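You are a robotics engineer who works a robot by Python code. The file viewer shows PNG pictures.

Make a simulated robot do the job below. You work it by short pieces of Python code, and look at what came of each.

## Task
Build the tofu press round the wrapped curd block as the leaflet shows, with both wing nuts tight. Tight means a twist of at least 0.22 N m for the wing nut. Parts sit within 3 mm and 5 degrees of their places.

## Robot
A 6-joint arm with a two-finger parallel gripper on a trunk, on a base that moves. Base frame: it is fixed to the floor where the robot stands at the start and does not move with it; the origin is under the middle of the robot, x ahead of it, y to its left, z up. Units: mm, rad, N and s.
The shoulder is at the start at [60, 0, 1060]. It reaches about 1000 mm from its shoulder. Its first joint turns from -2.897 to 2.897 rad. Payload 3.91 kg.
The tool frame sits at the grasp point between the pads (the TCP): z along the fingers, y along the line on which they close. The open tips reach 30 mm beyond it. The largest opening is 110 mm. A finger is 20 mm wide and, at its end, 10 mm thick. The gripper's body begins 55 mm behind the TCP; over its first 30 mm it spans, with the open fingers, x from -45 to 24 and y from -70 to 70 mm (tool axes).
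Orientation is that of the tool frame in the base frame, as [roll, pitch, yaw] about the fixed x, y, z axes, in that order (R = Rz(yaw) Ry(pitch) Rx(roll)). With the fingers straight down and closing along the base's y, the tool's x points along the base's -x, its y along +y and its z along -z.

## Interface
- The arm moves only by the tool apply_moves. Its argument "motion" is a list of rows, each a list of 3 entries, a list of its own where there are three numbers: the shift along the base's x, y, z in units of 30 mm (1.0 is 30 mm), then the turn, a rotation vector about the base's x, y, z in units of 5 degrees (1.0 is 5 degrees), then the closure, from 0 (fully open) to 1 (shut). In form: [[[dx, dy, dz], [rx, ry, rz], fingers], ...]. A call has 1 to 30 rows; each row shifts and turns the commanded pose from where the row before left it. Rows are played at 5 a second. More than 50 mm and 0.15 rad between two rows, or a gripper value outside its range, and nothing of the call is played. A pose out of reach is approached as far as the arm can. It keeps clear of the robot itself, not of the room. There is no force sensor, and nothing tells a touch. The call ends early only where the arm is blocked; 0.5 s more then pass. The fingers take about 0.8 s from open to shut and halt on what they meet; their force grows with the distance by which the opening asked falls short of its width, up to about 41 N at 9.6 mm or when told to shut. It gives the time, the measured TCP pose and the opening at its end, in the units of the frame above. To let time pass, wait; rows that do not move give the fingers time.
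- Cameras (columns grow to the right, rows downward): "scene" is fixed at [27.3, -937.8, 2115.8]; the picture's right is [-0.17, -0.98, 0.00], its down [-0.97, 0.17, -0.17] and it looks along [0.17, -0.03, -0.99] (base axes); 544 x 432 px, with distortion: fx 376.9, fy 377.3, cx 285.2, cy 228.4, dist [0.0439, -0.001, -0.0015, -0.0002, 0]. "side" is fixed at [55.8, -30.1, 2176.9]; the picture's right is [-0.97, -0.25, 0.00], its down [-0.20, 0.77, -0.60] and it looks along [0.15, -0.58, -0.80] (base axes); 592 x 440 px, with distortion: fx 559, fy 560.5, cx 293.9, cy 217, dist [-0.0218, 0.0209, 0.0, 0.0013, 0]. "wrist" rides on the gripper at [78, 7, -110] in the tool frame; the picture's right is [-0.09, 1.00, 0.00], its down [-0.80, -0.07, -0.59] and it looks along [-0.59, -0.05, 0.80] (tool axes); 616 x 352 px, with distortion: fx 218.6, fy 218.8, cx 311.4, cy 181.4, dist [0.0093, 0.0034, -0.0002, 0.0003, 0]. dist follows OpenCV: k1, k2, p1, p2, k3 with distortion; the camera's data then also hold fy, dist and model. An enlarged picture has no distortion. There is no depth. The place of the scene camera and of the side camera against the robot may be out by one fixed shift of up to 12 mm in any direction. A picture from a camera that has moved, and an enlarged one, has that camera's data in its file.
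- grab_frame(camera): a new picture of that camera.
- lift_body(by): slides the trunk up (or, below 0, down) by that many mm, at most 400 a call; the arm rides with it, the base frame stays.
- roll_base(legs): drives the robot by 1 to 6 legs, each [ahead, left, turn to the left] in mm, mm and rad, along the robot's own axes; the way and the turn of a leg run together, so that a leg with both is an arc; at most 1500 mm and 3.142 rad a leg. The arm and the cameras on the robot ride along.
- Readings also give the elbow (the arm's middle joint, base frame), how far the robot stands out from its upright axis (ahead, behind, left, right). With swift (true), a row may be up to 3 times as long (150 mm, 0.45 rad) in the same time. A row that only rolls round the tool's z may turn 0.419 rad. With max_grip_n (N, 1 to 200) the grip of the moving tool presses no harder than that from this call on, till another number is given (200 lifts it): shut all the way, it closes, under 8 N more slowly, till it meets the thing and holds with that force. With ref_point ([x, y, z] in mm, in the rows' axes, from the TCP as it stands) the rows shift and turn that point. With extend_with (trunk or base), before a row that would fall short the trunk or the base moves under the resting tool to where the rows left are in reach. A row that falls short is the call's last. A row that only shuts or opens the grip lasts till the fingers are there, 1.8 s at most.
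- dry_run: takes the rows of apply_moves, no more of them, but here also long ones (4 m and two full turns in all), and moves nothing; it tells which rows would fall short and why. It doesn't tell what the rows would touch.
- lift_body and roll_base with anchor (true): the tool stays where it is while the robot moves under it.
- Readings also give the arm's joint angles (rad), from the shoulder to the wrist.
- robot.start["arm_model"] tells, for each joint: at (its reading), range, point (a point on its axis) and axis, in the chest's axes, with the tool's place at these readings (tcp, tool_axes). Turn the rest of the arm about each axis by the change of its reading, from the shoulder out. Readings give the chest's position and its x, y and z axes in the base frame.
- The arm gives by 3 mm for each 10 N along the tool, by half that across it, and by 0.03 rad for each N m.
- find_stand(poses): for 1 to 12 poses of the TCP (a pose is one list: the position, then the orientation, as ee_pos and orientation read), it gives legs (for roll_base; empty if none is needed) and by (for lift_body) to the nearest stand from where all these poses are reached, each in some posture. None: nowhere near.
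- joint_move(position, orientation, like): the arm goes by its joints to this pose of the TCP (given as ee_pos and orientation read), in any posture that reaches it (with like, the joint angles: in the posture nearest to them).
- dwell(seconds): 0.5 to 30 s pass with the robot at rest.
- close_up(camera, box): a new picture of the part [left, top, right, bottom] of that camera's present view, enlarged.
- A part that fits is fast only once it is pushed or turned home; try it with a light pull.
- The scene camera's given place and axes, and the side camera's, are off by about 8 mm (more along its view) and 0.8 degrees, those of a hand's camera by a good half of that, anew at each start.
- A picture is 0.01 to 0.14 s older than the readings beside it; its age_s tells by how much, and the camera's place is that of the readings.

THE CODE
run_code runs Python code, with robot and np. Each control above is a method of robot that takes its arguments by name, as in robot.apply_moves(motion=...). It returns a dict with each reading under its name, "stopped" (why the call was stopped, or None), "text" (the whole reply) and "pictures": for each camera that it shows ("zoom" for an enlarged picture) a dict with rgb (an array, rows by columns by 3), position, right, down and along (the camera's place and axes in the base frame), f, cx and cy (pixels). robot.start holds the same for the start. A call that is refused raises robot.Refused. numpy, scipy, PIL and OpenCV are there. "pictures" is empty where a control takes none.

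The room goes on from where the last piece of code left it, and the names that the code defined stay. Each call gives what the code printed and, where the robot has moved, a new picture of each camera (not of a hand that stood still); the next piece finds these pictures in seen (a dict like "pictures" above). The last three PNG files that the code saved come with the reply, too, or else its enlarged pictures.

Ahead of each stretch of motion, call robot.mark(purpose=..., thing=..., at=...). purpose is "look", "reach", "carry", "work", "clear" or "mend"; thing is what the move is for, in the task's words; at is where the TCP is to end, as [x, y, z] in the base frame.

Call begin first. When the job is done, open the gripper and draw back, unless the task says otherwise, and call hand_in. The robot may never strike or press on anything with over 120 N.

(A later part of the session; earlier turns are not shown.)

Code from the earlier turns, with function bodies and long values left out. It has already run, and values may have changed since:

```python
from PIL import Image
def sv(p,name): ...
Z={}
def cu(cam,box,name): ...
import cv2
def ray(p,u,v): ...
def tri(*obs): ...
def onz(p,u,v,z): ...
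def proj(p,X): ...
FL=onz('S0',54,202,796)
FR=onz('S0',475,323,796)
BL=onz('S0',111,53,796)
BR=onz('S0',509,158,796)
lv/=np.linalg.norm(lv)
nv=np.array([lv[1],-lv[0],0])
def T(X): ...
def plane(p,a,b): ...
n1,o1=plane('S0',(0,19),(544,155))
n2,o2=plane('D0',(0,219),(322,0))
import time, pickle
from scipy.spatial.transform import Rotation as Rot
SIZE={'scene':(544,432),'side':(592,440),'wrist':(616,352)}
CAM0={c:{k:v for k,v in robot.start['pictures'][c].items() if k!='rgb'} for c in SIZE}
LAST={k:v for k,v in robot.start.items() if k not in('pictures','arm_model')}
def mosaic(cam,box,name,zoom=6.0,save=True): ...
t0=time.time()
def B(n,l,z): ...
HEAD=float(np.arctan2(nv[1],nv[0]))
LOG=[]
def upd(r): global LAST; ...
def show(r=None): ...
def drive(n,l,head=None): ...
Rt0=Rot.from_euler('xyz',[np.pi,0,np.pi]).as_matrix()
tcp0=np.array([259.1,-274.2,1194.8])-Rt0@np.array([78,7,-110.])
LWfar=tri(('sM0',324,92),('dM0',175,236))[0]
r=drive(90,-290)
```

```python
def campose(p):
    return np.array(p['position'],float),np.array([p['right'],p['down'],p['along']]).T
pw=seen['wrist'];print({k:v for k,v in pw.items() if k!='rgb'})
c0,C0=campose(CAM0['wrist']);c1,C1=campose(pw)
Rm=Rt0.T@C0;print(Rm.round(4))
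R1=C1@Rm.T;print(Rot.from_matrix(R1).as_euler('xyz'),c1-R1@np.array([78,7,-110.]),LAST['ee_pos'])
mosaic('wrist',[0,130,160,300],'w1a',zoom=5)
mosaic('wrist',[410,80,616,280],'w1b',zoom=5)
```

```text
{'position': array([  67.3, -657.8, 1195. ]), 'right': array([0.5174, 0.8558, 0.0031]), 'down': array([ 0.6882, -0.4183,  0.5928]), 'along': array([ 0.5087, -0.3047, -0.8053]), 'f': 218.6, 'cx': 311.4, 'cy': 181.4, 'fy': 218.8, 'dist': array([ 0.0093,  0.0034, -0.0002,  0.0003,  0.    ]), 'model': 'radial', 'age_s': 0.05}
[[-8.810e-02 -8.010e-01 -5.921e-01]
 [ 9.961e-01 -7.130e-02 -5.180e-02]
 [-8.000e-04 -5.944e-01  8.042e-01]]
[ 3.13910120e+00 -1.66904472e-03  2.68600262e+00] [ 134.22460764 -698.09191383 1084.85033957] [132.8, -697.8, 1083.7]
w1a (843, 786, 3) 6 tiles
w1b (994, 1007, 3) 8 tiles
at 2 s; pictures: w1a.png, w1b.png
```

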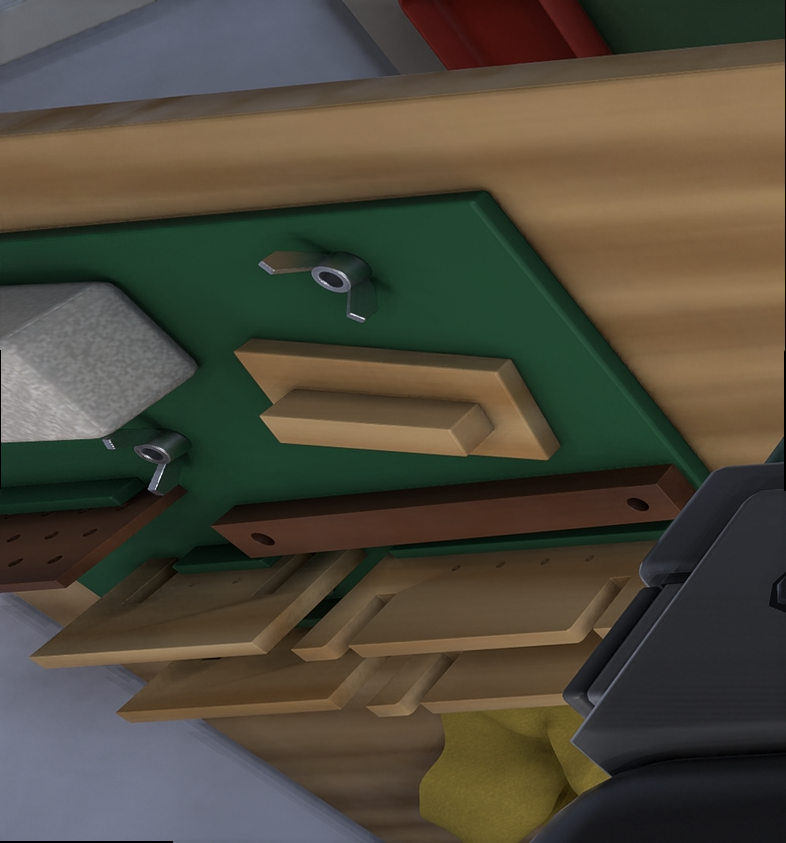

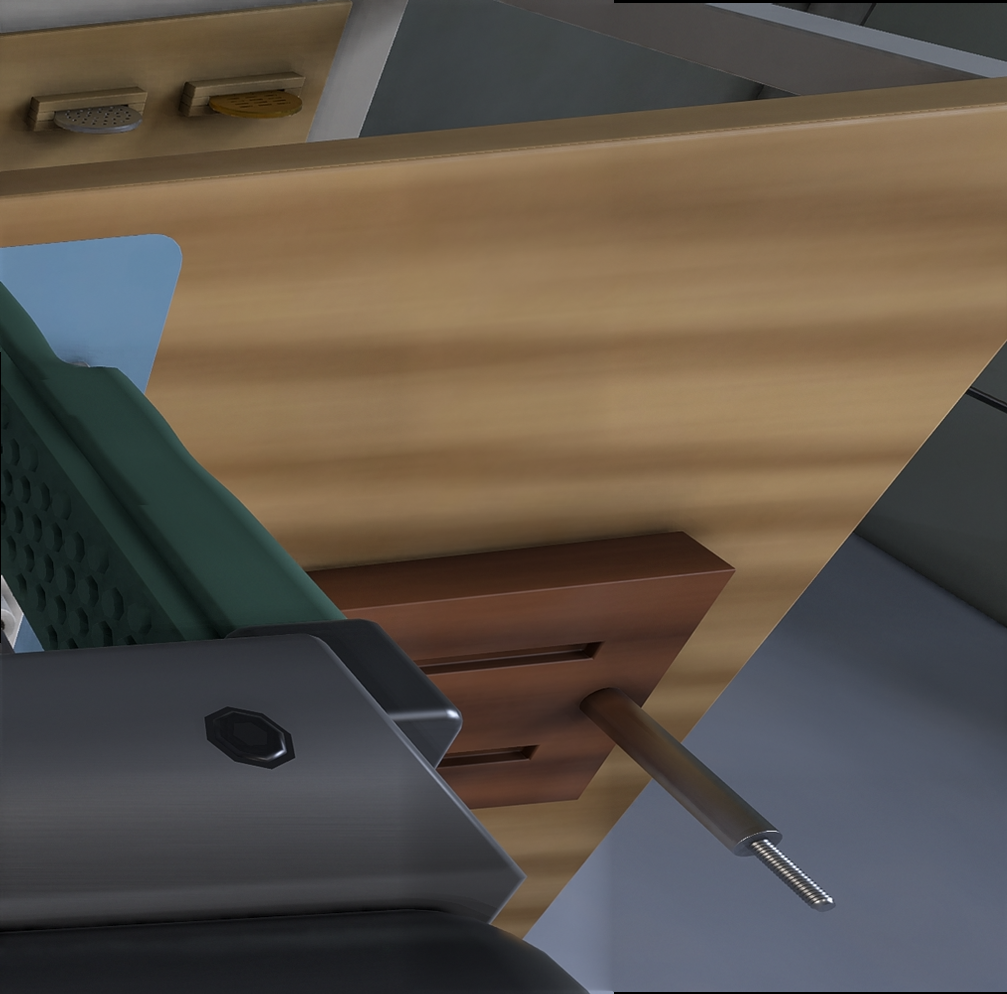

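```python
print(T(onz('w1a',400,100,796)),T(onz('w1b',500,150,796)),T(onz('w1a',330,278,816)),T(onz('w1b',735,570,820)))
r=drive(215,-690)
pw=seen['wrist']
```

```text
[  520.3 -1039.1   796. ] [ 514.1 -212.3  796. ] [  590.8 -1106.2   816. ] [710.9 -44.6 820. ]
leg [ 128.92758832 -402.66952281] 0.0034590623282632627
t 5.0 ee [78.7, -1108.5, 1084.2] T [ 556.4 -961.9 1084.2] ori [-3.14, 0.002, 2.693] gap 110.1 q [0.625, 0.305, 0.0, 1.696, 0.0, 1.141, -0.625] base [-104.5, -710.5, -0.449] chestz 1059.2 stopped None
base T [ 217.4 -684.5    0. ]
at 5 s; pictures: scene, wrist, side
```

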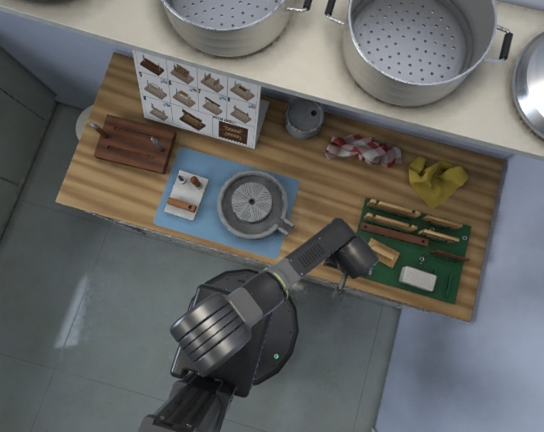

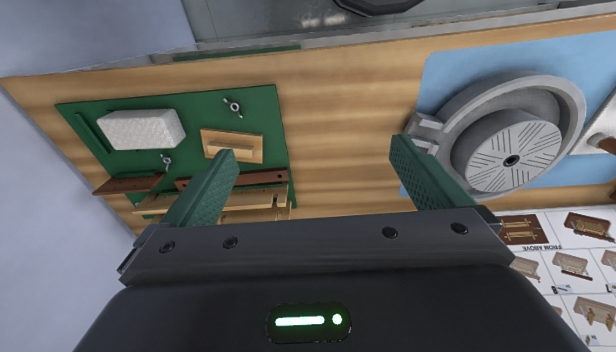

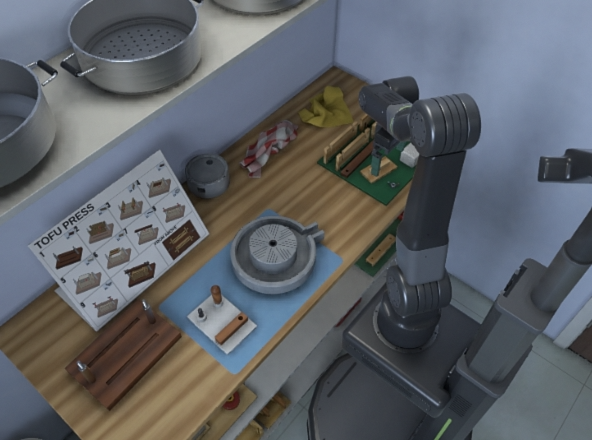

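```python
def tcp_from(p):
    c,C=campose(p);R=C@Rm.T;U,_,Vt=np.linalg.svd(R);R=U@Vt
    return c-R@np.array([78,7,-110.]),R
t,R=tcp_from(seen['wrist']);print(t,Rot.from_matrix(R).as_euler('xyz'))
mosaic('wrist',[45,70,305,235],'w2',zoom=5)
mosaic('side',[345,80,440,190],'dG2')
mosaic('scene',[315,215,405,300],'sG2')
```

```text
[   79.62539079 -1109.06489719  1084.87562475] [-3.14096191e+00 -1.65336841e-03  2.69232190e+00]
w2 (822, 1283, 3) 9 tiles
dG2 (664, 592, 3) 2 tiles
sG2 (510, 540, 3) 2 tiles
at 5 s; pictures: w2.png, dG2.png, sG2.png
```

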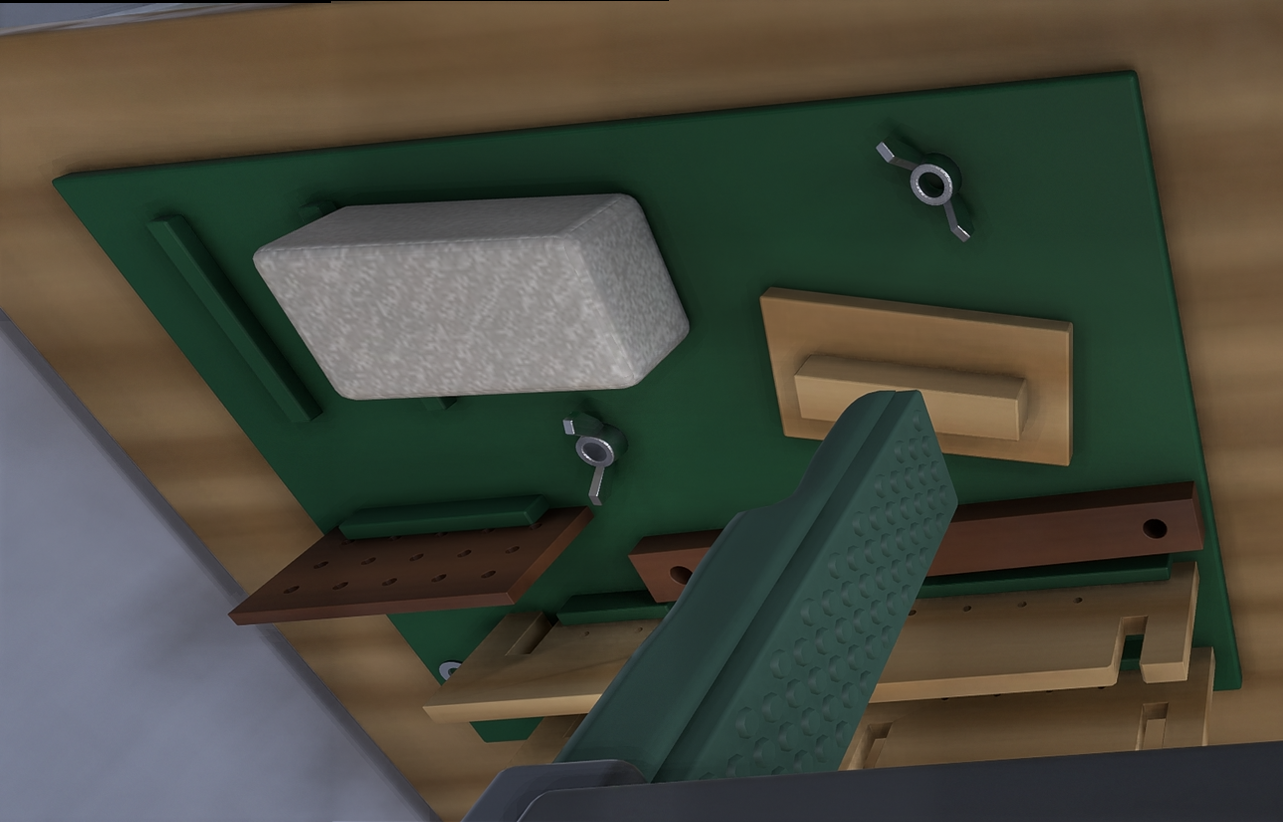

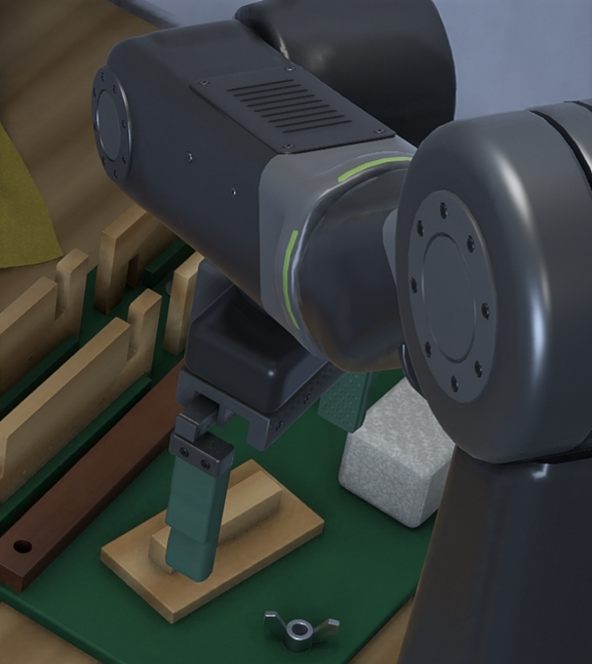

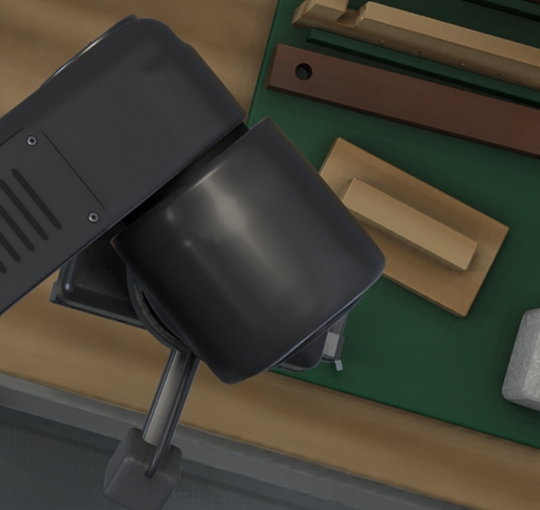

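```python
from scipy.optimize import least_squares
PC=np.array([78,7,-110.])
CAL={'wrist':np.zeros(6),'scene':np.zeros(6),'side':np.zeros(6)}
def truecam(p,cal=None,dn=None):
    cal=cal or CAL
    if isinstance(p,str):p=Z[p]
    k=cal[p['cam']]
    if p['cam']=='wrist':
        if 'tcp' not in p: p['tcp'],p['R']=tcp_from(p)
        t,R=p['tcp'],p['R']
        if dn is not None:
            R=Rot.from_rotvec(dn[:3]).as_matrix()@R;t=t+dn[3:]
        return t+R@(PC+k[3:]),R@Rot.from_rotvec(k[:3]).as_matrix()@RmO
    c,C=campose(p);U,_,Vt=np.linalg.svd(C);C=U@Vt
    return c+k[3:],Rot.from_rotvec(k[:3]).as_matrix()@C
U,_,Vt=np.linalg.svd(Rm);RmO=U@Vt
def P(p,X,cal=None,dn=None):
    if isinstance(p,str):p=Z[p]
    c,C=truecam(p,cal,dn);d=(np.asarray(X,float)-c)@C
    return np.stack([p['cx']+p['f']*d[...,0]/d[...,2],p['cy']+p['f']*d[...,1]/d[...,2]],-1)
def PT(p,Xt,cal=None):
    if isinstance(p,str):p=Z[p]
    k=(cal or CAL)['wrist'];d=(np.asarray(Xt,float)-PC-k[3:])@(Rot.from_rotvec(k[:3]).as_matrix()@RmO)
    return np.stack([p['cx']+p['f']*d[...,0]/d[...,2],p['cy']+p['f']*d[...,1]/d[...,2]],-1)
def ray(p,u,v):
    if isinstance(p,str):p=Z[p]
    c,C=truecam(p);d=C@np.array([(u-p['cx'])/p['f'],(v-p['cy'])/p['f'],1]);return c,d/np.linalg.norm(d)
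OBS={
'nut1':{'sM0':(163,487),'dM0':(487,533),'w1a':(330,278),'w2':(930,185)},
'nut2':{'sM0':(475,413),'dM0':(517,286),'w1a':(152,452),'w2':(595,451)},
'bhL':{'sM0':(140,220),'dM0':(210,450),'w1a':(638,504),'w2':(1155,528)},
'bhR':{'sM0':(483,309),'dM0':(419,242),'w1a':(262,539)},
'lidFL':{'sM0':(175,287),'dM0':(289,454),'w1a':(549,459),'w2':(1069,465)},
'lidNL':{'sM0':(128,375),'dM0':(359,517),'w1a':(498,372),'w2':(1070,332)},
'lidNR':{'sM0':(302,466),'dM0':(512,427),'w1a':(233,352),'w2':(760,298)},
'lidFR':{'sM0':(346,377),'dM0':(441,363),'w2':(784,436)},
'matNR':{'sM0':(667,679),'dM0':(823,260),'w2':(52,181)},
'matFL':{'sM0':(144,45),'dM0':(29,401),'w2':(1241,688)},
'matFR':{'sM0':(764,218),'dM0':(424,47),'w2':(485,741)},
'postL':{'base_scene':(52,98),'base_side':(138,247),'w1b':(825,904)},
'postR':{'base_scene':(376,175),'base_side':(360,37)},
'bNL':{'base_scene':(66,276),'base_side':(243,398),'w1b':(735,570),'w0':(552,406)},
'bFL':{'base_scene':(139,55),'base_side':(90,267),'w1b':(578,799)},
'bNR':{'base_scene':(433,364),'base_side':(486,145),'w0':(86,302)},
'grN':{'base_scene':(140,236),'base_side':(231,316),'w1b':(595,657)},
'tFL':{'grip_scene':(298,175),'w0':(827,152)},
}
OBS['grN']={'base_scene':(144,222),'base_side':(231,316),'w1b':(595,657)}
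FOBS=[('w0',(10,-55,30),(325,154)),('w0',(-10,-55,30),(356,243)),('w0',(10,55,30),(964,100)),('w0',(-10,55,30),(951,196))]
def BA(OBS,FOBS,fw=0.3,verbose=True,so=0.001,sp=0.2):
    names=list(OBS);wp=sorted({k for o in OBS.values() for k in o if Z[k]['cam']=='wrist'})
    keyf=lambda k:tuple(np.round(Z[k]['position'],1))
    keys=sorted({keyf(k) for k in wp})
    X0=np.array([tri(*[(k,*uv) for k,uv in OBS[n].items()])[0] for n in names])
    x0=np.concatenate([CAL['wrist'],CAL['scene'],CAL['side'],np.zeros(6*len(keys)),X0.ravel()])
    def un(x):
        return {'wrist':x[:6],'scene':x[6:12],'side':x[12:18]},x[18:18+6*len(keys)].reshape(-1,6),x[18+6*len(keys):].reshape(-1,3)
    def res(x,det=False):
        cal,dn,X=un(x);r=[];D=[]
        for n,Xi in zip(names,X):
            for k,uv in OBS[n].items():
                e=P(k,Xi,cal,dn[keys.index(keyf(k))] if k in wp else None)-uv;r+=list(e/1.0);D.append((n,k,e.round(1)))
        for k,Xt,uv in FOBS:
            e=PT(k,Xt,cal)-uv;r+=list(e*fw);D.append((Xt,k,e.round(1)))
        r+=list(cal['wrist']/([0.006]*3+[3]*3))
        for c in('scene','side'):r+=list(cal[c]/([0.01]*3+[9]*3))
        r+=list((dn/([so]*3+[sp]*3)).ravel())
        return D if det else np.array(r)
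    s=least_squares(res,x0,x_scale='jac',loss='soft_l1',f_scale=2)
    cal,dn,X=un(s.x);cov=np.linalg.inv(s.jac.T@s.jac);sd=np.sqrt(np.diag(cov))
    if verbose:
        for c,i in(('wrist',0),('scene',6),('side',12)):print(c,cal[c].round(4),'sd',sd[i:i+6].round(4))
        print(dn.round(4))
        for d in res(s.x,True):
            if np.abs(d[2]).max()>2:print(d)
    return cal,dict(zip(names,X))
np.set_printoptions(suppress=True,linewidth=160)
cal,PTS=BA(OBS,FOBS)
CAL.update(cal)
for n,X in PTS.items():print(n,X.round(1),T(X))
```

```text
wrist [-0.0077 -0.0063 -0.0027 -0.4304 -1.9355  3.3703] sd [0.0019 0.0039 0.0016 0.7112 0.5003 0.8001]
scene [-0.0069  0.0039  0.0075  5.3652  2.8804  7.8315] sd [0.0027 0.0044 0.0014 5.3286 3.8459 2.1211]
side [-0.002  -0.0028  0.0029  1.3199 -4.8604  0.4848] sd [0.0024 0.0037 0.0015 5.2565 3.0982 3.3036]
[[ 0.0003 -0.0002 -0.      0.0117  0.0165 -0.0101]
 [-0.0002  0.0002 -0.0001 -0.0476 -0.0144  0.025 ]
 [ 0.0001 -0.0002  0.0003  0.0325 -0.0012 -0.0186]]
('bNL', 'base_scene', array([0.3, 2.4]))
('bNL', 'base_side', array([-6.1, -0.2]))
('bNR', 'base_side', array([ 0.6, -2.6]))
((10, -55, 30), 'w0', array([ 0.3, -3.5]))
((-10, -55, 30), 'w0', array([1.4, 2.2]))
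((-10, 55, 30), 'w0', array([-1.5,  3.5]))
nut1 [   51.2 -1242.2   817.6] [  590.3 -1094.1   817.6]
nut2 [   62.6 -1429.1   817.1] [  682.5 -1257.2   817.1]
bhL [  205.4 -1258.9   821.5] [  736.2 -1041.6   821.5]
bhR [  121.7 -1445.7   821.6] [  742.8 -1246.3   821.6]
lidFL [  164.3 -1272.2   816.8] [  705.1 -1071.6   816.8]
lidNL [  118.7 -1235.3   817.7] [  647.9 -1058.4   817.7]
lidNR [   50.3 -1323.1   817.4] [  625.  -1167.3   817.4]
lidFR [   95.7 -1359.2   817.7] [  681.6 -1179.9   817.7]
matNR [ -104.1 -1507.7   805.9] [  567.  -1400.9   805.9]
matFL [  312.5 -1286.8   804. ] [  844.7 -1019.7   804. ]
matFR [  147.5 -1629.1   805.8] [  846.4 -1399.8   805.8]
postL [ 678.2 -406.3  939.9] [787.7 -68.1 939.9]
postR [ 597.6 -594.9  940.1] [ 797.8 -272.9  940.1]
bNL [ 611.8 -355.8  829.1] [705.8 -51.8 829.1]
bFL [ 760.9 -416.7  827.9] [866.6 -41.1 827.9]
bNR [ 514.1 -585.1  829.2] [ 718.5 -300.7  829.2]
grN [ 642.7 -409.   828.5] [756.9 -86.1 828.5]
tFL [ 475.5 -198.5  801.8] [514.4  29.9 801.8]
at 5 s; pictures: none, as the robot has not moved
```

```python
src=r'''
from scipy.ndimage import map_coordinates, gaussian_filter
def prism(prof,y0,y1):
    s=[];n=len(prof)
    for i in range(n):
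        a,b=prof[i],prof[(i+1)%n]
        s+=[[(a[0],y0,a[1]),(b[0],y0,b[1])],[(a[0],y1,a[1]),(b[0],y1,b[1])],[(a[0],y0,a[1]),(a[0],y1,a[1])]]
    return s
def boxe(lo,hi): return prism([(lo[0],lo[2]),(hi[0],lo[2]),(hi[0],hi[2]),(lo[0],hi[2])],lo[1],hi[1])
def rect(x0,x1,y0,y1,z): return [[(x0,y0,z),(x1,y0,z)],[(x1,y0,z),(x1,y1,z)],[(x1,y1,z),(x0,y1,z)],[(x0,y1,z),(x0,y0,z)]]
def slotwall(L,t,H,sx,sw,sd,flip):
    a,b=sx-sw/2,sx+sw/2
    pr=[(-L/2,0),(L/2,0),(L/2,H),(b,H),(b,H-sd),(a,H-sd),(a,H),(-a,H),(-a,H-sd),(-b,H-sd),(-b,H),(-L/2,H)]
    bx=[((-L/2,-t/2,0),(L/2,t/2,H-sd)),((-a,-t/2,0),(a,t/2,H)),((b,-t/2,0),(L/2,t/2,H)),((-L/2,-t/2,0),(-b,t/2,H))]
    if flip:
        pr=[(x,H-z) for x,z in pr];bx=[((lo[0],lo[1],H-hi[2]),(hi[0],hi[1],H-lo[2])) for lo,hi in bx]
    return dict(segs=prism(pr,-t/2,t/2),boxes=bx)
def shape(kind,q):
    if kind=='base':
        L,W,H=q['bL'],q['bW'],q['bH'];lo,hi=(-L/2,-W/2,-H),(L/2,W/2,0);s=boxe(lo,hi)
        for sg in(-1,1): s+=rect(-q['gL']/2,q['gL']/2,sg*q['gy']-q['gw']/2,sg*q['gy']+q['gw']/2,0)
        cy=[];ci=[]
        for sg in(-1,1):
            x=sg*q['px'];cy+=[(x,0,0,q['ph'],q['pr']),(x,0,q['ph'],q['sh'],q['sr'])]
            ci+=[(x,0,0,q['pr']),(x,0,q['ph'],q['pr']),(x,0,q['sh'],q['sr2'])]
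        return dict(segs=s,boxes=[(lo,hi)],cyls=cy,circs=ci)
    if kind=='long': return slotwall(q['lL'],q['lt'],q['lH'],q['lsx'],q['lsw'],q['lsd'],False)
    if kind=='end': return slotwall(q['eL'],q['et'],q['eH'],q['esx'],q['esw'],q['esd'],True)
    if kind=='floor':
        lo,hi=(-q['fL']/2,-q['ft']/2,0),(q['fL']/2,q['ft']/2,q['fW']);return dict(segs=boxe(lo,hi),boxes=[(lo,hi)])
    if kind=='mat':
        lo,hi=(-q['mL']/2,-q['mW']/2,-q['mH']),(q['mL']/2,q['mW']/2,0);return dict(segs=boxe(lo,hi),boxes=[(lo,hi)])
    if kind=='block':
        lo,hi=(-q['kL']/2,-q['kW']/2,0),(q['kL']/2,q['kW']/2,q['kH']);r=1.0
        return dict(segs=boxe(np.add(lo,r),np.subtract(hi,r)),boxes=[(np.add(lo,r),np.subtract(hi,r))],trim=6)
    if kind=='lid':
        lo,hi=(-q['dL']/2,-q['dW']/2,0),(q['dL']/2,q['dW']/2,q['dH']);l2,h2=(-q['hL']/2,-q['hW']/2,q['dH']),(q['hL']/2,q['hW']/2,q['dH']+q['hH'])
        return dict(segs=boxe(lo,hi)+boxe(l2,h2),boxes=[(lo,hi),(l2,h2)])
    if kind=='bar':
        lo,hi=(-q['rL']/2,-q['rW']/2,0),(q['rL']/2,q['rW']/2,q['rH'])
        return dict(segs=boxe(lo,hi),boxes=[(lo,hi)],circs=[(sg*q['rx'],0,q['rH'],q['rr']) for sg in(-1,1)])
    if kind=='washer':
        return dict(circs=[(0,0,q['wH'],q['wR']),(0,0,q['wH'],q['wr'])])
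    if kind=='nut':
        return dict(circs=[(0,0,q['nH'],q['nR']),(0,0,q['nH'],q['nr'])],cyls=[(0,0,0,q['nH'],q['nR'])])
    if kind=='rail':
        lo,hi=(-q['aL']/2,-4,0),(q['aL']/2,4,8);return dict(boxes=[(lo,hi)])
def opose(o,q):
    R=Rot.from_euler('xyz',[q[o+'.a'],q[o+'.b'],q[o+'.c']+HEAD+np.pi/2]).as_matrix()
    return R,B(q[o+'.n'],q[o+'.l'],q[o+'.z'])
def hpose(o,q):
    # in the tool frame: part x along tool x, part z up (= -tool z) at zero angles
    F=np.diag([1.,-1,-1])
    return F@Rot.from_euler('xyz',[q[o+'.a'],q[o+'.b'],q[o+'.c']]).as_matrix(),np.array([q[o+'.x'],q[o+'.y'],q[o+'.z']])
def addobj(o,kind,n,l,z,c=0,a=0,b=0):
    KIND[o]=kind
    for k,v in zip('nlzabc',(n,l,z,a,b,c)):PAR[o+'.'+k]=float(v)
def addheld(o,kind,x,y,z,c=0,a=0,b=0):
    assert o.startswith('H');KIND[o]=kind
    for k,v in zip('xyzabc',(x,y,z,a,b,c)):PAR[o+'.'+k]=float(v)
def calof(q): return {c:np.array([q[c+str(i)] for i in range(6)]) for c in('wrist','scene','side')}
def stop_of(k): return Z[k].get('stop')
def dnof(k,q):
    s=stop_of(k)
    if s is None: return None
    return np.array([q.get('dn%s.%d'%(s,i),0.) for i in range(6)])
def toolpose(k,q):
    s=stop_of(k);t,R=STOP[s]['tcp'],STOP[s]['R'];dn=dnof(k,q)
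    return Rot.from_rotvec(dn[:3]).as_matrix()@R,t+dn[3:]
def wpose(o,k,q):
    if o.startswith('H'):
        R,t=hpose(o,q);Rt,tt=toolpose(k,q);return Rt@R,tt+Rt@t
    return opose(o,q)
def camof(k,q): return truecam(k,calof(q),dnof(k,q) if Z[k]['cam']=='wrist' else None)
def elements(sh,cl):
    S=[np.array(s,float) for s in sh.get('segs',[])]
    for (x,y,z0,z1,r) in sh.get('cyls',[]):
        d=np.array([cl[0]-x,cl[1]-y]);D=max(np.linalg.norm(d),r*1.01);a0=np.arctan2(d[1],d[0]);da=np.arccos(r/D)
        for a in(a0-da,a0+da):S.append(np.array([(x+r*np.cos(a),y+r*np.sin(a),z0),(x+r*np.cos(a),y+r*np.sin(a),z1)]))
    return (np.array(S) if S else np.zeros((0,2,3))),np.array(sh.get('circs',[]),float).reshape(-1,4)
def pts_of(S,Ci,idx,s):
    X=np.zeros((len(idx),3));Tn=np.zeros((len(idx),3));m=idx>=0
    if m.any():
        a,b=S[idx[m],0],S[idx[m],1];X[m]=a+(b-a)*s[m,None];Tn[m]=(b-a)/np.linalg.norm(b-a,axis=1)[:,None]
    if (~m).any():
        c=Ci[-idx[~m]-1];an=s[~m];X[~m]=np.c_[c[:,0]+c[:,3]*np.cos(an),c[:,1]+c[:,3]*np.sin(an),c[:,2]];Tn[~m]=np.c_[-np.sin(an),np.cos(an),0*an]
    return X,Tn
def hitbox(c,X,lo,hi,m):
    lo=np.add(lo,m);hi=np.subtract(hi,m);d=X-c;d=np.where(np.abs(d)<1e-9,1e-9,d)
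    t0=(lo-c)/d;t1=(hi-c)/d;a=np.minimum(t0,t1).max(1);b=np.maximum(t0,t1).min(1)
    return (a<b)&(a<1)&(b>0)
def hitcyl(c,X,cy,m):
    x,y,z0,z1,r=cy;r-=m;d=X-c;e=c[:2]-[x,y];A=(d[:,:2]**2).sum(1)+1e-12;Bq=d[:,:2]@e;D=Bq**2-A*(e@e-r*r)
    s=np.sqrt(np.maximum(D,0));ta,tb=(-Bq-s)/A,(-Bq+s)/A;za,zb=(z0+m-c[2])/d[:,2],(z1-m-c[2])/d[:,2]
    a=np.maximum(ta,np.minimum(za,zb));b=np.minimum(tb,np.maximum(za,zb))
    return (D>0)&(a<b)&(a<1)&(b>0)
def gripboxes(gap):
    g=gap/2;bx=[((-45,-72,-140),(25,72,-54))]
    for sg in(-1,1):
        for (w,th,z0,z1) in((10.8,10.8,5,30.8),(10.8,16,-20,8),(11,21,-56,-20)):
            y=sorted([sg*(g-0.7),sg*(g+th)]);bx.append(((-w,y[0],z0),(w,y[1],z1)))
    return bx
def samples(k,o,occ,q,step=7):
    p=Z[k];c,C=camof(k,q);R,t=wpose(o,k,q);sh=shape(KIND[o],q);S,Ci=elements(sh,(c-t)@R)
    idx=[];ss=[];sc=p['f']/np.linalg.norm(c-t);tr=sh.get('trim',1.5)
    for i,s in enumerate(S):
        L=np.linalg.norm(s[1]-s[0]);uv=pj(p,c,C,s@R.T+t);Lp=min(np.linalg.norm(uv[1]-uv[0]),2500)
        if L<2.5*tr or Lp<8:continue
        n=max(1,int(Lp/step));idx+=[i]*n;ss+=list((tr+(np.arange(n)+.5)/n*(L-2*tr))/L)
    for i,ci in enumerate(Ci):
        n=max(16,int(2*np.pi*ci[3]*sc/step*2));idx+=[-i-1]*n;ss+=list(np.arange(n)*2*np.pi/n)
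    idx=np.array(idx,int);ss=np.array(ss);X,Tn=pts_of(S,Ci,idx,ss);X=X@R.T+t;Tn=Tn@R.T
    uv=pj(p,c,C,X);h,w=p['rgb'].shape[:2]
    ok=(uv[:,0]>10)&(uv[:,0]<w-11)&(uv[:,1]>10)&(uv[:,1]<h-11)&((X-c)@C[:,2]>20)
    for o2 in set(occ)|{o}:
        R2,t2=wpose(o2,k,q);s2=shape(KIND[o2],q);c2=(c-t2)@R2;X2=(X-t2)@R2
        for lo,hi in s2.get('boxes',[]):ok&=~hitbox(c2,X2,lo,hi,0.15 if o2==o or KIND[o2] in('mat','base') and False else 0.15 if KIND[o2] not in('mat',) else 1.5)
        for cy in s2.get('cyls',[]):ok&=~hitcyl(c2,X2,cy,0.15)
    if stop_of(k) is not None:
        Rt,tt=toolpose(k,q)
        for lo,hi in gripboxes(STOP[stop_of(k)]['gap']):ok&=~hitbox((c-tt)@Rt,(X-tt)@Rt,lo,hi,0)
    if 'mask' in p:
        ii=np.clip(uv.round().astype(int),0,[w-1,h-1]);ok&=~p['mask'][ii[:,1],ii[:,0]]
    tg=pj(p,c,C,X+0.1*Tn)-uv;tg/=np.linalg.norm(tg,axis=1)[:,None]+1e-12
    return idx[ok],ss[ok],uv[ok],tg[ok]
def pj(p,c,C,X):
    d=(X-c)@C;return np.stack([p['cx']+p['f']*d[...,0]/d[...,2],p['cy']+p['f']*d[...,1]/d[...,2]],-1)
_LI={}
def limg(k):
    if k not in _LI or _LI[k][0] is not Z[k]['rgb']:
        if len(_LI)>25:_LI.pop(next(iter(_LI)))
        _LI[k]=(Z[k]['rgb'],gaussian_filter(np.log(Z[k]['rgb'].astype(np.float32)+25),(0.7,0.7,0)))
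    return _LI[k][1]
def findedge(k,uv,tg,w,thr=0.018):
    im=limg(k);nr=np.c_[-tg[:,1],tg[:,0]];o=np.arange(-w-1,w+1.01,0.5);al=np.array([-2,-1,0,1,2.])*1.2
    Pp=uv[:,None,None,:]+o[None,:,None,None]*nr[:,None,None,:]+al[None,None,:,None]*tg[:,None,None,:]
    v=np.stack([map_coordinates(im[...,ch],[Pp[...,1],Pp[...,0]],order=1,mode='nearest').mean(2) for ch in range(3)],-1)
    g=np.linalg.norm(v[:,2:]-v[:,:-2],axis=2)/np.sqrt(3);oo=o[1:-1]
    pk=(g[:,1:-1]>=g[:,:-2])&(g[:,1:-1]>g[:,2:]);scr=np.where(pk,g[:,1:-1]*np.exp(-0.5*(oo[1:-1]/(0.6*w))**2),0)
    j=scr.argmax(1)+1;i=np.arange(len(uv));a,b,c=g[i,j-1],g[i,j],g[i,j+1]
    d=oo[j]+0.25*(a-c)/np.minimum(a-2*b+c,-1e-9);ok=(scr.max(1)>0)&(b>thr)
    return uv+nr*d[:,None],nr,ok,np.clip(b/0.06,0.3,1)
def fit(views,free,ws=(8,5,3),verbose=True,mean=None,step=7,extra=None,cap=25):
    # views: {picture:(objects to fit, other occluders)}; free: {name:prior sigma}
    names=list(free);sig=np.array([free[n] for n in names]);mu=np.array([(mean or {}).get(n,0. if n.startswith('dn') else PAR.get(n,0.)) for n in names])
    for w in ws:
        D=[]
        for k,(obs,occ) in views.items():
            for o in obs:
                idx,ss,uv,tg=samples(k,o,list(obs)+list(occ),PAR,step)
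                if not len(idx):continue
                wk=w if Z[k]['cam']=='wrist' else max(2.0,w*0.6)
                e,nr,ok,wt=findedge(k,uv,tg,wk)
                if not ok.any():continue
                idx,ss,e,nr,wt=idx[ok],ss[ok],e[ok],nr[ok],wt[ok]
                cnt={i:(idx==i).sum() for i in set(idx)};wt=wt*np.array([min(1,np.sqrt(cap/cnt[i])) for i in idx])
                D.append((k,o,idx,ss,e,nr,wt*(1.0 if Z[k]['cam']=='wrist' else 1.3)))
        def raw(q):
            out=[];cams={};shs={}
            for k,o,idx,ss,e,nr,wt in D:
                if k not in cams:cams[k]=camof(k,q)
                if KIND[o] not in shs:shs[KIND[o]]=shape(KIND[o],q)
                c,C=cams[k];R,t=wpose(o,k,q);S,Ci=elements(shs[KIND[o]],(c-t)@R);X,_=pts_of(S,Ci,idx,ss)
                out.append(((pj(Z[k],c,C,X@R.T+t)-e)*nr).sum(1))
            return out
        def setq(x):
            q=dict(PAR);q.update(zip(names,x))
            for a,b in TIE.items():q[a]=b(q)
            return q
        x=np.array([PAR.get(n,0.) for n in names]);W0=np.concatenate([d[6] for d in D])/2.0
        def full(x):
            q=setq(x);return np.concatenate(raw(q)),(np.array(extra(q)) if extra else np.zeros(0))
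        r,ex=full(x);J=np.zeros((len(r),len(x)));Je=np.zeros((len(ex),len(x)))
        for i in range(len(x)):
            h=min(sig[i]*1e-3,1e-3);xx=x.copy();xx[i]+=h;r2,e2=full(xx);J[:,i]=(r2-r)/h;Je[:,i]=(e2-ex)/h
        dx=np.zeros(len(x));sc=max(0.8,w/4)
        for it in range(12):
            rr=r+J@dx;W=W0/np.sqrt(1+(rr/sc)**2)
            A=np.vstack([J*W[:,None],np.diag(1/sig),Je]);b=-np.concatenate([r*W,(x-mu)/sig,ex])
            dx=np.linalg.lstsq(A*sig,b,rcond=None)[0]*sig
        PAR.update(setq(x+dx))
    sd=np.sqrt(np.diag(np.linalg.inv((A*sig).T@(A*sig))))*sig
    CAL.update(calof(PAR));rs=raw(PAR)
    if verbose:
        print('  '.join('%s=%.*f(%.*f)'%(n,4 if s0<0.3 and not(n.startswith('dn') and n[-1] in '345') else 2,PAR[n],4 if s0<0.3 else 2,s) for n,s,s0 in zip(names,sd,sig)))
        print('res',' '.join('%s/%s:%d,%.2f'%(d[0],d[1],len(r),np.median(np.abs(r))) for d,r in zip(D,rs)))
    global LASTD
    LASTD=(D,rs)
def overlay(k,obs,occ=(),name=None,crop=None,scale=1,gain=1.3):
    im=np.clip(Z[k]['rgb'].astype(float)*gain,0,255).astype(np.uint8);x0=y0=0
    if crop: x0,y0,x1,y1=crop;im=im[y0:y1,x0:x1]
    im=cv2.resize(im,None,fx=scale,fy=scale,interpolation=cv2.INTER_CUBIC).copy()
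    for o in obs:
        _,_,uv,_=samples(k,o,list(obs)+list(occ),PAR,step=max(3,7/scale))
        for u,v in uv: cv2.circle(im,(int(((u-x0+.5)*scale-.5)*16),int(((v-y0+.5)*scale-.5)*16)),14,(255,0,255) if o.startswith('H') else (0,255,255),-1,cv2.LINE_AA,4)
    Image.fromarray(im).save((name or 'ov_'+k)+'.png')
def crop(k,box,scale=3,name=None,gain=1.3):
    x0,y0,x1,y1=[int(v) for v in box];im=np.clip(Z[k]['rgb'][max(0,y0):y1,max(0,x0):x1].astype(float)*gain,0,255).astype(np.uint8)
    Image.fromarray(cv2.resize(im,None,fx=scale,fy=scale,interpolation=cv2.INTER_CUBIC)).save((name or 'cr_'+k)+'.png')
def fr(o,keys='nlc',s=5,sa=0.05): return {o+'.'+k:(sa if k in 'abc' else s) for k in keys}
def frdn(s,so=0.001,sp=0.15): return {'dn%s.%d'%(s,i):(so if i<3 else sp) for i in range(6)}
def frcal(c,sr,st): return {c+str(i):(sr if i<3 else st) for i in range(6)}
'''
open('fitlib.py','w').write(src);exec(src)
KIND={};STOP={};TIE={}
PAR=dict(bL=249,bW=161,bH=26,gL=174,gy=35.5,gw=11.5,px=102.5,ph=82,pr=8,sh=111,sr=3.6,sr2=3.3,
 lL=168,lt=10,lH=70,lsx=62,lsw=11.5,lsd=30,eL=116,et=10,eH=64,esx=35.5,esw=11.5,esd=32,fL=108,ft=6,fW=60,mL=381,mW=280,mH=4,
 kL=105,kW=55,kH=50,dL=110,dW=58,dH=10,hL=76,hW=18,hH=14,rL=232,rW=26,rH=14,rx=102.5,rr=4.7,wH=1.6,wR=8,wr=4.2,nH=11,nR=7.5,nr=4,aL=100)
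for c in CAL:
    for i in range(6):PAR[c+str(i)]=CAL[c][i]
def regstop(s,pics,gap):
    t,R=tcp_from(Z[[k for k in pics if Z[k]['cam']=='wrist'][0]]);STOP[s]=dict(tcp=t,R=R,gap=gap)
    for k in pics:Z[k]['stop']=s
regstop(0,['w0'],110.1);regstop(1,['w1a','w1b'],110.1);regstop(2,['w2','dG2','sG2'],110.1)
def tt(*o):
    X,e=tri(*o);return T(X),e
print('far long',tt(('sM0',180,53),('dM0',71,315)),tt(('sM0',470,135),('dM0',264,151)),tt(('sM0',466,153),('dM0',277,159)))
print('near long',tt(('sM0',158,136),('dM0',146,358)),tt(('sM0',450,218),('dM0',336,193)),tt(('sM0',446,236),('dM0',349,201),('w1a',293,648)))
print('far end',tt(('sM0',510,150),('dM0',288,138)),tt(('sM0',714,206),('dM0',412,32)))
print('near end',tt(('sM0',492,234),('dM0',361,175)),tt(('sM0',695,291),('dM0',482,68),('w2',435,722)))
print('floor',tt(('sM0',562,358),('dM0',499,172),('w2',513,604)),tt(('sM0',756,412),('dM0',609,71),('w2',235,624)))
print('block',tt(('sM0',385,458),('dM0',540,330),('w2',633,384)),tt(('sM0',560,513),('dM0',647,238),('w2',342,398)),tt(('sM0',540,601),('dM0',720,278),('w2',255,257)))
print('w',T(onz('sM0',726,286,808)),T(onz('sM0',536,237,808)))
```

```text
far long (array([  825.2, -1030.1,   875.3]), [1.1, 1.1]) (array([  824.4, -1199.5,   875.5]), [0.1, 0.1]) (array([  814.5, -1199.6,   875.2]), [0.7, 0.7])
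near long (array([  774.1, -1029.7,   877.3]), [0.9, 0.9]) (array([  775.1, -1200.1,   873.7]), [0.3, 0.3]) (array([  765.8, -1200.4,   872.5]), [0.7, 0.4, 0.7])
far end (array([  826. , -1226.3,   865.5]), [0.4, 0.4]) (array([  826.1, -1345.1,   865.6]), [0.9, 0.9])
near end (array([  775.2, -1226.3,   868.1]), [0.5, 0.5]) (array([  775.5, -1344.1,   867.4]), [0.3, 0.3, 0.2])
floor (array([  718.2, -1280.2,   866.7]), [0.8, 0.9, 0.1]) (array([  718.8, -1391.4,   866.3]), [0.0, 0.3, 0.3])
block (array([  636.5, -1200.8,   857. ]), [0.2, 0.6, 0.8]) (array([  634.2, -1303.6,   853.3]), [0.8, 1.2, 0.8]) (array([  585. , -1303.6,   851.9]), [0.6, 0.8, 0.6])
w [  799.7 -1385.3   808. ] [  796.4 -1271.2   808. ]
at 5 s; pictures: none, as the robot has not moved
```

```python
addobj('mat','mat',706,-1210,806)
addobj('L1','long',820,-1115,806);addobj('L2','long',770,-1115,806)
addobj('E1','end',821,-1285.5,806);addobj('E2','end',770.5,-1285.5,806)
addobj('F','floor',715.5,-1335.5,806)
addobj('K','block',610.5,-1251,806,c=-0.04)
addobj('D','lid',665,-1119.3,806,c=-0.21)
addobj('Rb','bar',739.5,-1144,806,c=0.032)
addobj('W1','washer',796.4,-1271.2,806);addobj('W2','washer',799.7,-1385.3,806)
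addobj('N1','nut',590.3,-1094.1,806);addobj('N2','nut',682.5,-1257.2,806)
addobj('Bs','base',792.5,-170.5,828.5,c=0.05)
PAR.update(lL=170,lH=69,eL=118,eH=61,fL=111,fW=60.5,rH=15,dH=11)
print(opose('D',PAR)[0][:,0]@nv)
MO=['mat','L1','L2','E1','E2','F','K','D','Rb','W1','W2','N1','N2']
overlay('sM0',MO);overlay('dM0',MO);overlay('sB0',['Bs'])
```

```text
0.20845989984609956
at 5 s; pictures: ov_sM0.png, ov_dM0.png, ov_sB0.png
```

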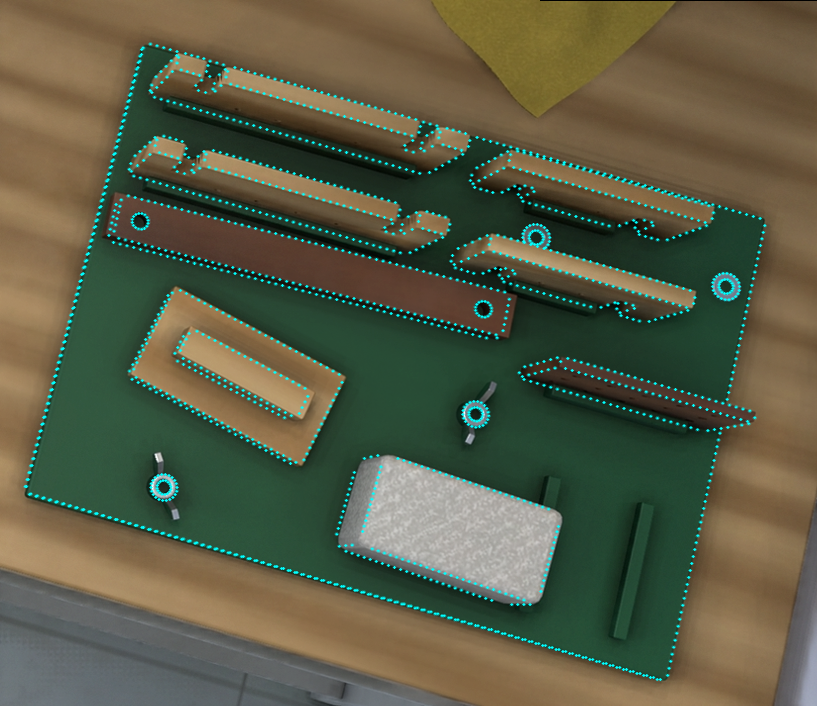

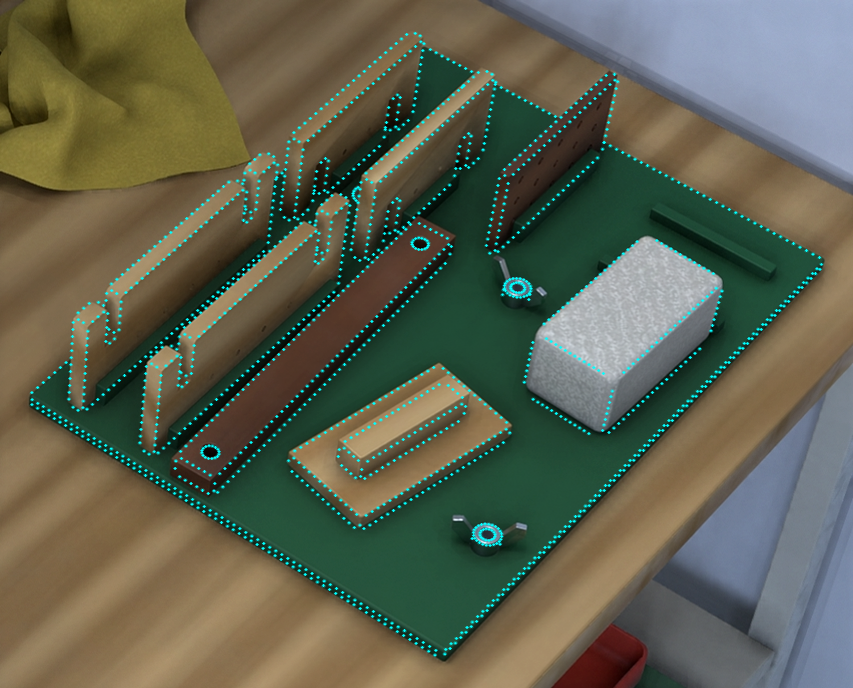

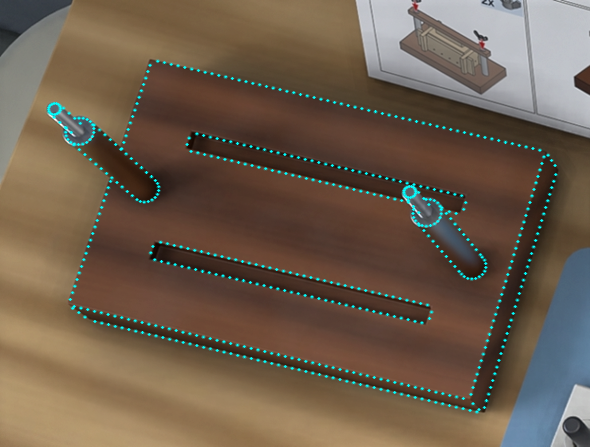

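```python
src2=r'''
from scipy.spatial.transform import Slerp
def RZ(c=0.,psi=-np.pi/2):
    # tool pointing down; psi=-90deg: tool x along +l, tool y along +n; c: extra yaw
    return Rot.from_euler('z',HEAD+np.pi+psi+c).as_matrix()@np.diag([1.,-1,-1])
CUR={}
def sense(r=None):
    p=None
    if r is not None: p=r.get('pictures',{}).get('wrist')
    if p is None: p=robot.grab_frame(camera='wrist')['pictures']['wrist']
    CUR['tcp'],CUR['R']=tcp_from(p);return CUR['tcp'],CUR['R']
def tilt(R):
    # yaw relative to the psi=-90 pose, and lean of the tool z toward n and l
    x=R[:,0];return np.round([np.arctan2(-x@nv,x@lv),R[:,2]@nv,R[:,2]@lv],4)
def where(): print('t',LAST['clock'],'TCP',np.round([CUR['tcp']@nv,CUR['tcp']@lv,CUR['tcp'][2]],2),'read',T(LAST['ee_pos']),'yaw,lean n,l',tilt(CUR['R']),'gap',LAST['finger_gap'],'q',LAST['joint angles'],'chest',LAST['chest position'][2],'stop',LAST['stopped'])
GRIP=[0.]
def g2c(g): return float(np.clip(1-g/110.,0,1))
def plan(keys,v=44.,w=0.135,rnd=40.,acc=3,vend=None,start=None):
    # keys: [(pos, R or None, gap or None)], from the present pose
    p0,R0=start or (CUR['tcp'],CUR['R']);Ps=[np.array(p0)];Rs=[R0];Gs=[GRIP[0]]
    for k in keys:
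        Ps.append(np.array(k[0],float));Rs.append(Rs[-1] if len(k)<2 or k[1] is None else k[1]);Gs.append(Gs[-1] if len(k)<3 or k[2] is None else g2c(k[2]))
    Ps=np.array(Ps);n=len(Ps)-1;sl=Slerp(np.arange(n+1),Rot.from_matrix(np.array(Rs)))
    u=np.linspace(0,n,200*n+1);lin=lambda u:np.stack([np.interp(u,np.arange(n+1),Ps[:,i]) for i in range(3)],-1);X=lin(u)
    Ls=np.linalg.norm(np.diff(Ps,axis=0),axis=1)
    for i in range(1,n):
        r=min(rnd[i-1] if np.ndim(rnd) else rnd,0.5*Ls[i-1],0.5*Ls[i])
        if r<0.5:continue
        ua,ub=i-r/Ls[i-1],i+r/Ls[i];m=(u>=ua)&(u<=ub);s=np.where(u[m]<i,0.5*(u[m]-ua)/(i-ua),0.5+0.5*(u[m]-i)/(ub-i))[:,None]
        X[m]=(1-s)**2*lin(ua)+2*s*(1-s)*Ps[i]+s**2*lin(ub)
    Rr=sl(u);vv=np.array(v,float)[np.minimum(u[:-1].astype(int),n-1)] if np.ndim(v) else v
    dt=np.maximum(np.linalg.norm(np.diff(X,axis=0),axis=1)/vv,(Rr[1:]*Rr[:-1].inv()).magnitude()/w)+1e-9;S=np.r_[0,np.cumsum(dt)]
    N=1
    while True:
        sp=np.minimum(1,np.minimum(np.arange(1,N+1),np.arange(N,0,-1))/(acc+0.))
        if sp.sum()>=S[-1]:break
        N+=1
    s=np.r_[0,np.cumsum(sp)]/sp.sum()*S[-1];uu=np.clip(np.interp(s,S,u),0,n);XX=np.stack([np.interp(uu,u,X[:,i]) for i in range(3)],-1);RR=sl(uu)
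    rows=[]
    for i in range(N):
        rows.append([[float(a) for a in (XX[i+1]-XX[i])/30],[float(a) for a in (RR[i+1]*RR[i].inv()).as_rotvec()/np.radians(5)],float(np.interp(uu[i+1],np.arange(n+1),Gs))])
    return rows
def play(rows,quiet=False,**kw):
    for i in range(0,len(rows),30):
        r=upd(robot.apply_moves(motion=rows[i:i+30],**kw));GRIP[0]=rows[i:i+30][-1][2]
        if r['stopped']:break
    sense(r)
    if not quiet: where()
    if r['stopped']:print(r['text'])
    return r
def dry(rows):
    r=robot.dry_run(motion=rows[:30]);print(len(rows),'rows:',r['text'][:600])
def rel(d=(0,0,0),rv=(0,0,0),n=1,gap=None):
    c=GRIP[0] if gap is None else g2c(gap)
    return [[[float(a)/30/n for a in B(*d)],[float(a)/np.radians(5)/n for a in B(*rv)],c] for _ in range(n)]
def mark(p,th,at): robot.mark(purpose=p,thing=th,at=[float(a) for a in at])
NS=[max(STOP)]
def newstop():
    NS[0]=max(STOP)+1;sense();STOP[NS[0]]=dict(tcp=CUR['tcp'],R=CUR['R'],gap=LAST['finger_gap'],read=LAST);return NS[0]
def shot(cam,box,name,zoom=6.0):
    p=mosaic(cam,box,name,zoom);p['stop']=NS[0];return p
def boxfor(cam,Xs,m=6):
    if cam=='wrist':
        p=dict(CAM0[cam]);p.update(cam='wrist',tcp=CUR['tcp'],R=CUR['R'])
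    else: p=dict(CAM0[cam],cam=cam)
    uv=P(p,np.array(Xs));xy=(uv-[p['cx'],p['cy']])/p['f'];r2=(xy**2).sum(1,keepdims=True);uv=xy*(1+p['dist'][0]*r2+p['dist'][1]*r2**2)*p['f']+[p['cx'],p['cy']]
    W,H=SIZE[cam];lo=np.clip(uv.min(0)-m,0,[W,H]);hi=np.clip(uv.max(0)+m,0,[W,H]);return [lo[0],lo[1],hi[0],hi[1]]
def save_state():
    pickle.dump(dict(PAR=PAR,KIND=KIND,STOP=STOP,CAL=CAL),open('state.pkl','wb'))
'''
open('movelib.py','w').write(src2);exec(src2)
sense();where()
tgt=B(820,-1115,965)
rows=plan([(tgt,RZ(),36)])
dry(rows)
mark('reach','long wall',B(820,-1115,880))
r=play(rows)
print(r['pictures'].keys(),tilt(Rot.from_euler('xyz',r['orientation']).as_matrix()))
```

```text
t 5.0 TCP [ 557.51 -962.05 1084.88] read [ 556.4 -961.9 1084.2] yaw,lean n,l [ 1.5751 -0.0017 -0.0006] gap 110.1 q [0.625, 0.305, 0.0, 1.696, 0.0, 1.141, -0.625] chest 1059.2 stop None
14 rows: every row is in reach
t 9.4 TCP [  817.82 -1114.45   965.35] read [  817.3 -1115.1   964.9] yaw,lean n,l [ 0.0016  0.0024 -0.0008] gap 36.2 q [0.585, 1.059, 0.0, 0.777, 0.0, 1.3, 0.99] chest 1059.2 stop None
dict_keys([]) [0.0027 0.0036 0.    ]
at 9 s; pictures: scene, wrist, side
```

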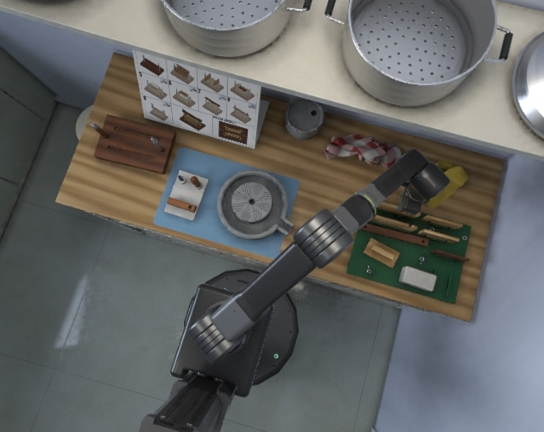

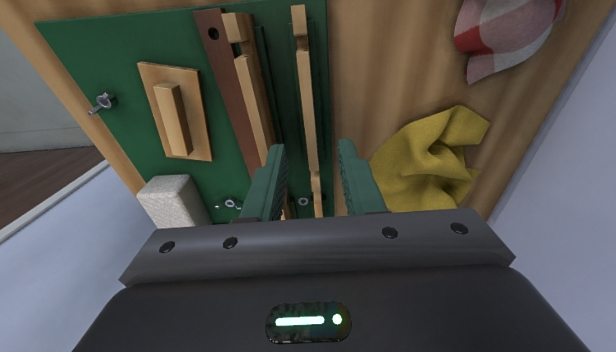

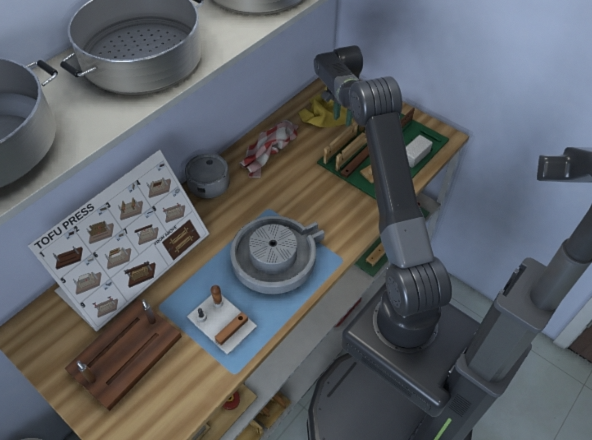

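```python
s=newstop()
shot('wrist',[30,0,400,230],'w3',zoom=4)
shot('side',[305,60,400,170],'dG3')
overlay('w3',MO)
```

```text
w3 (915, 1464, 3) 9 tiles
dG3 (664, 592, 3) 2 tiles
at 9 s; pictures: w3.png, dG3.png, ov_w3.png
```

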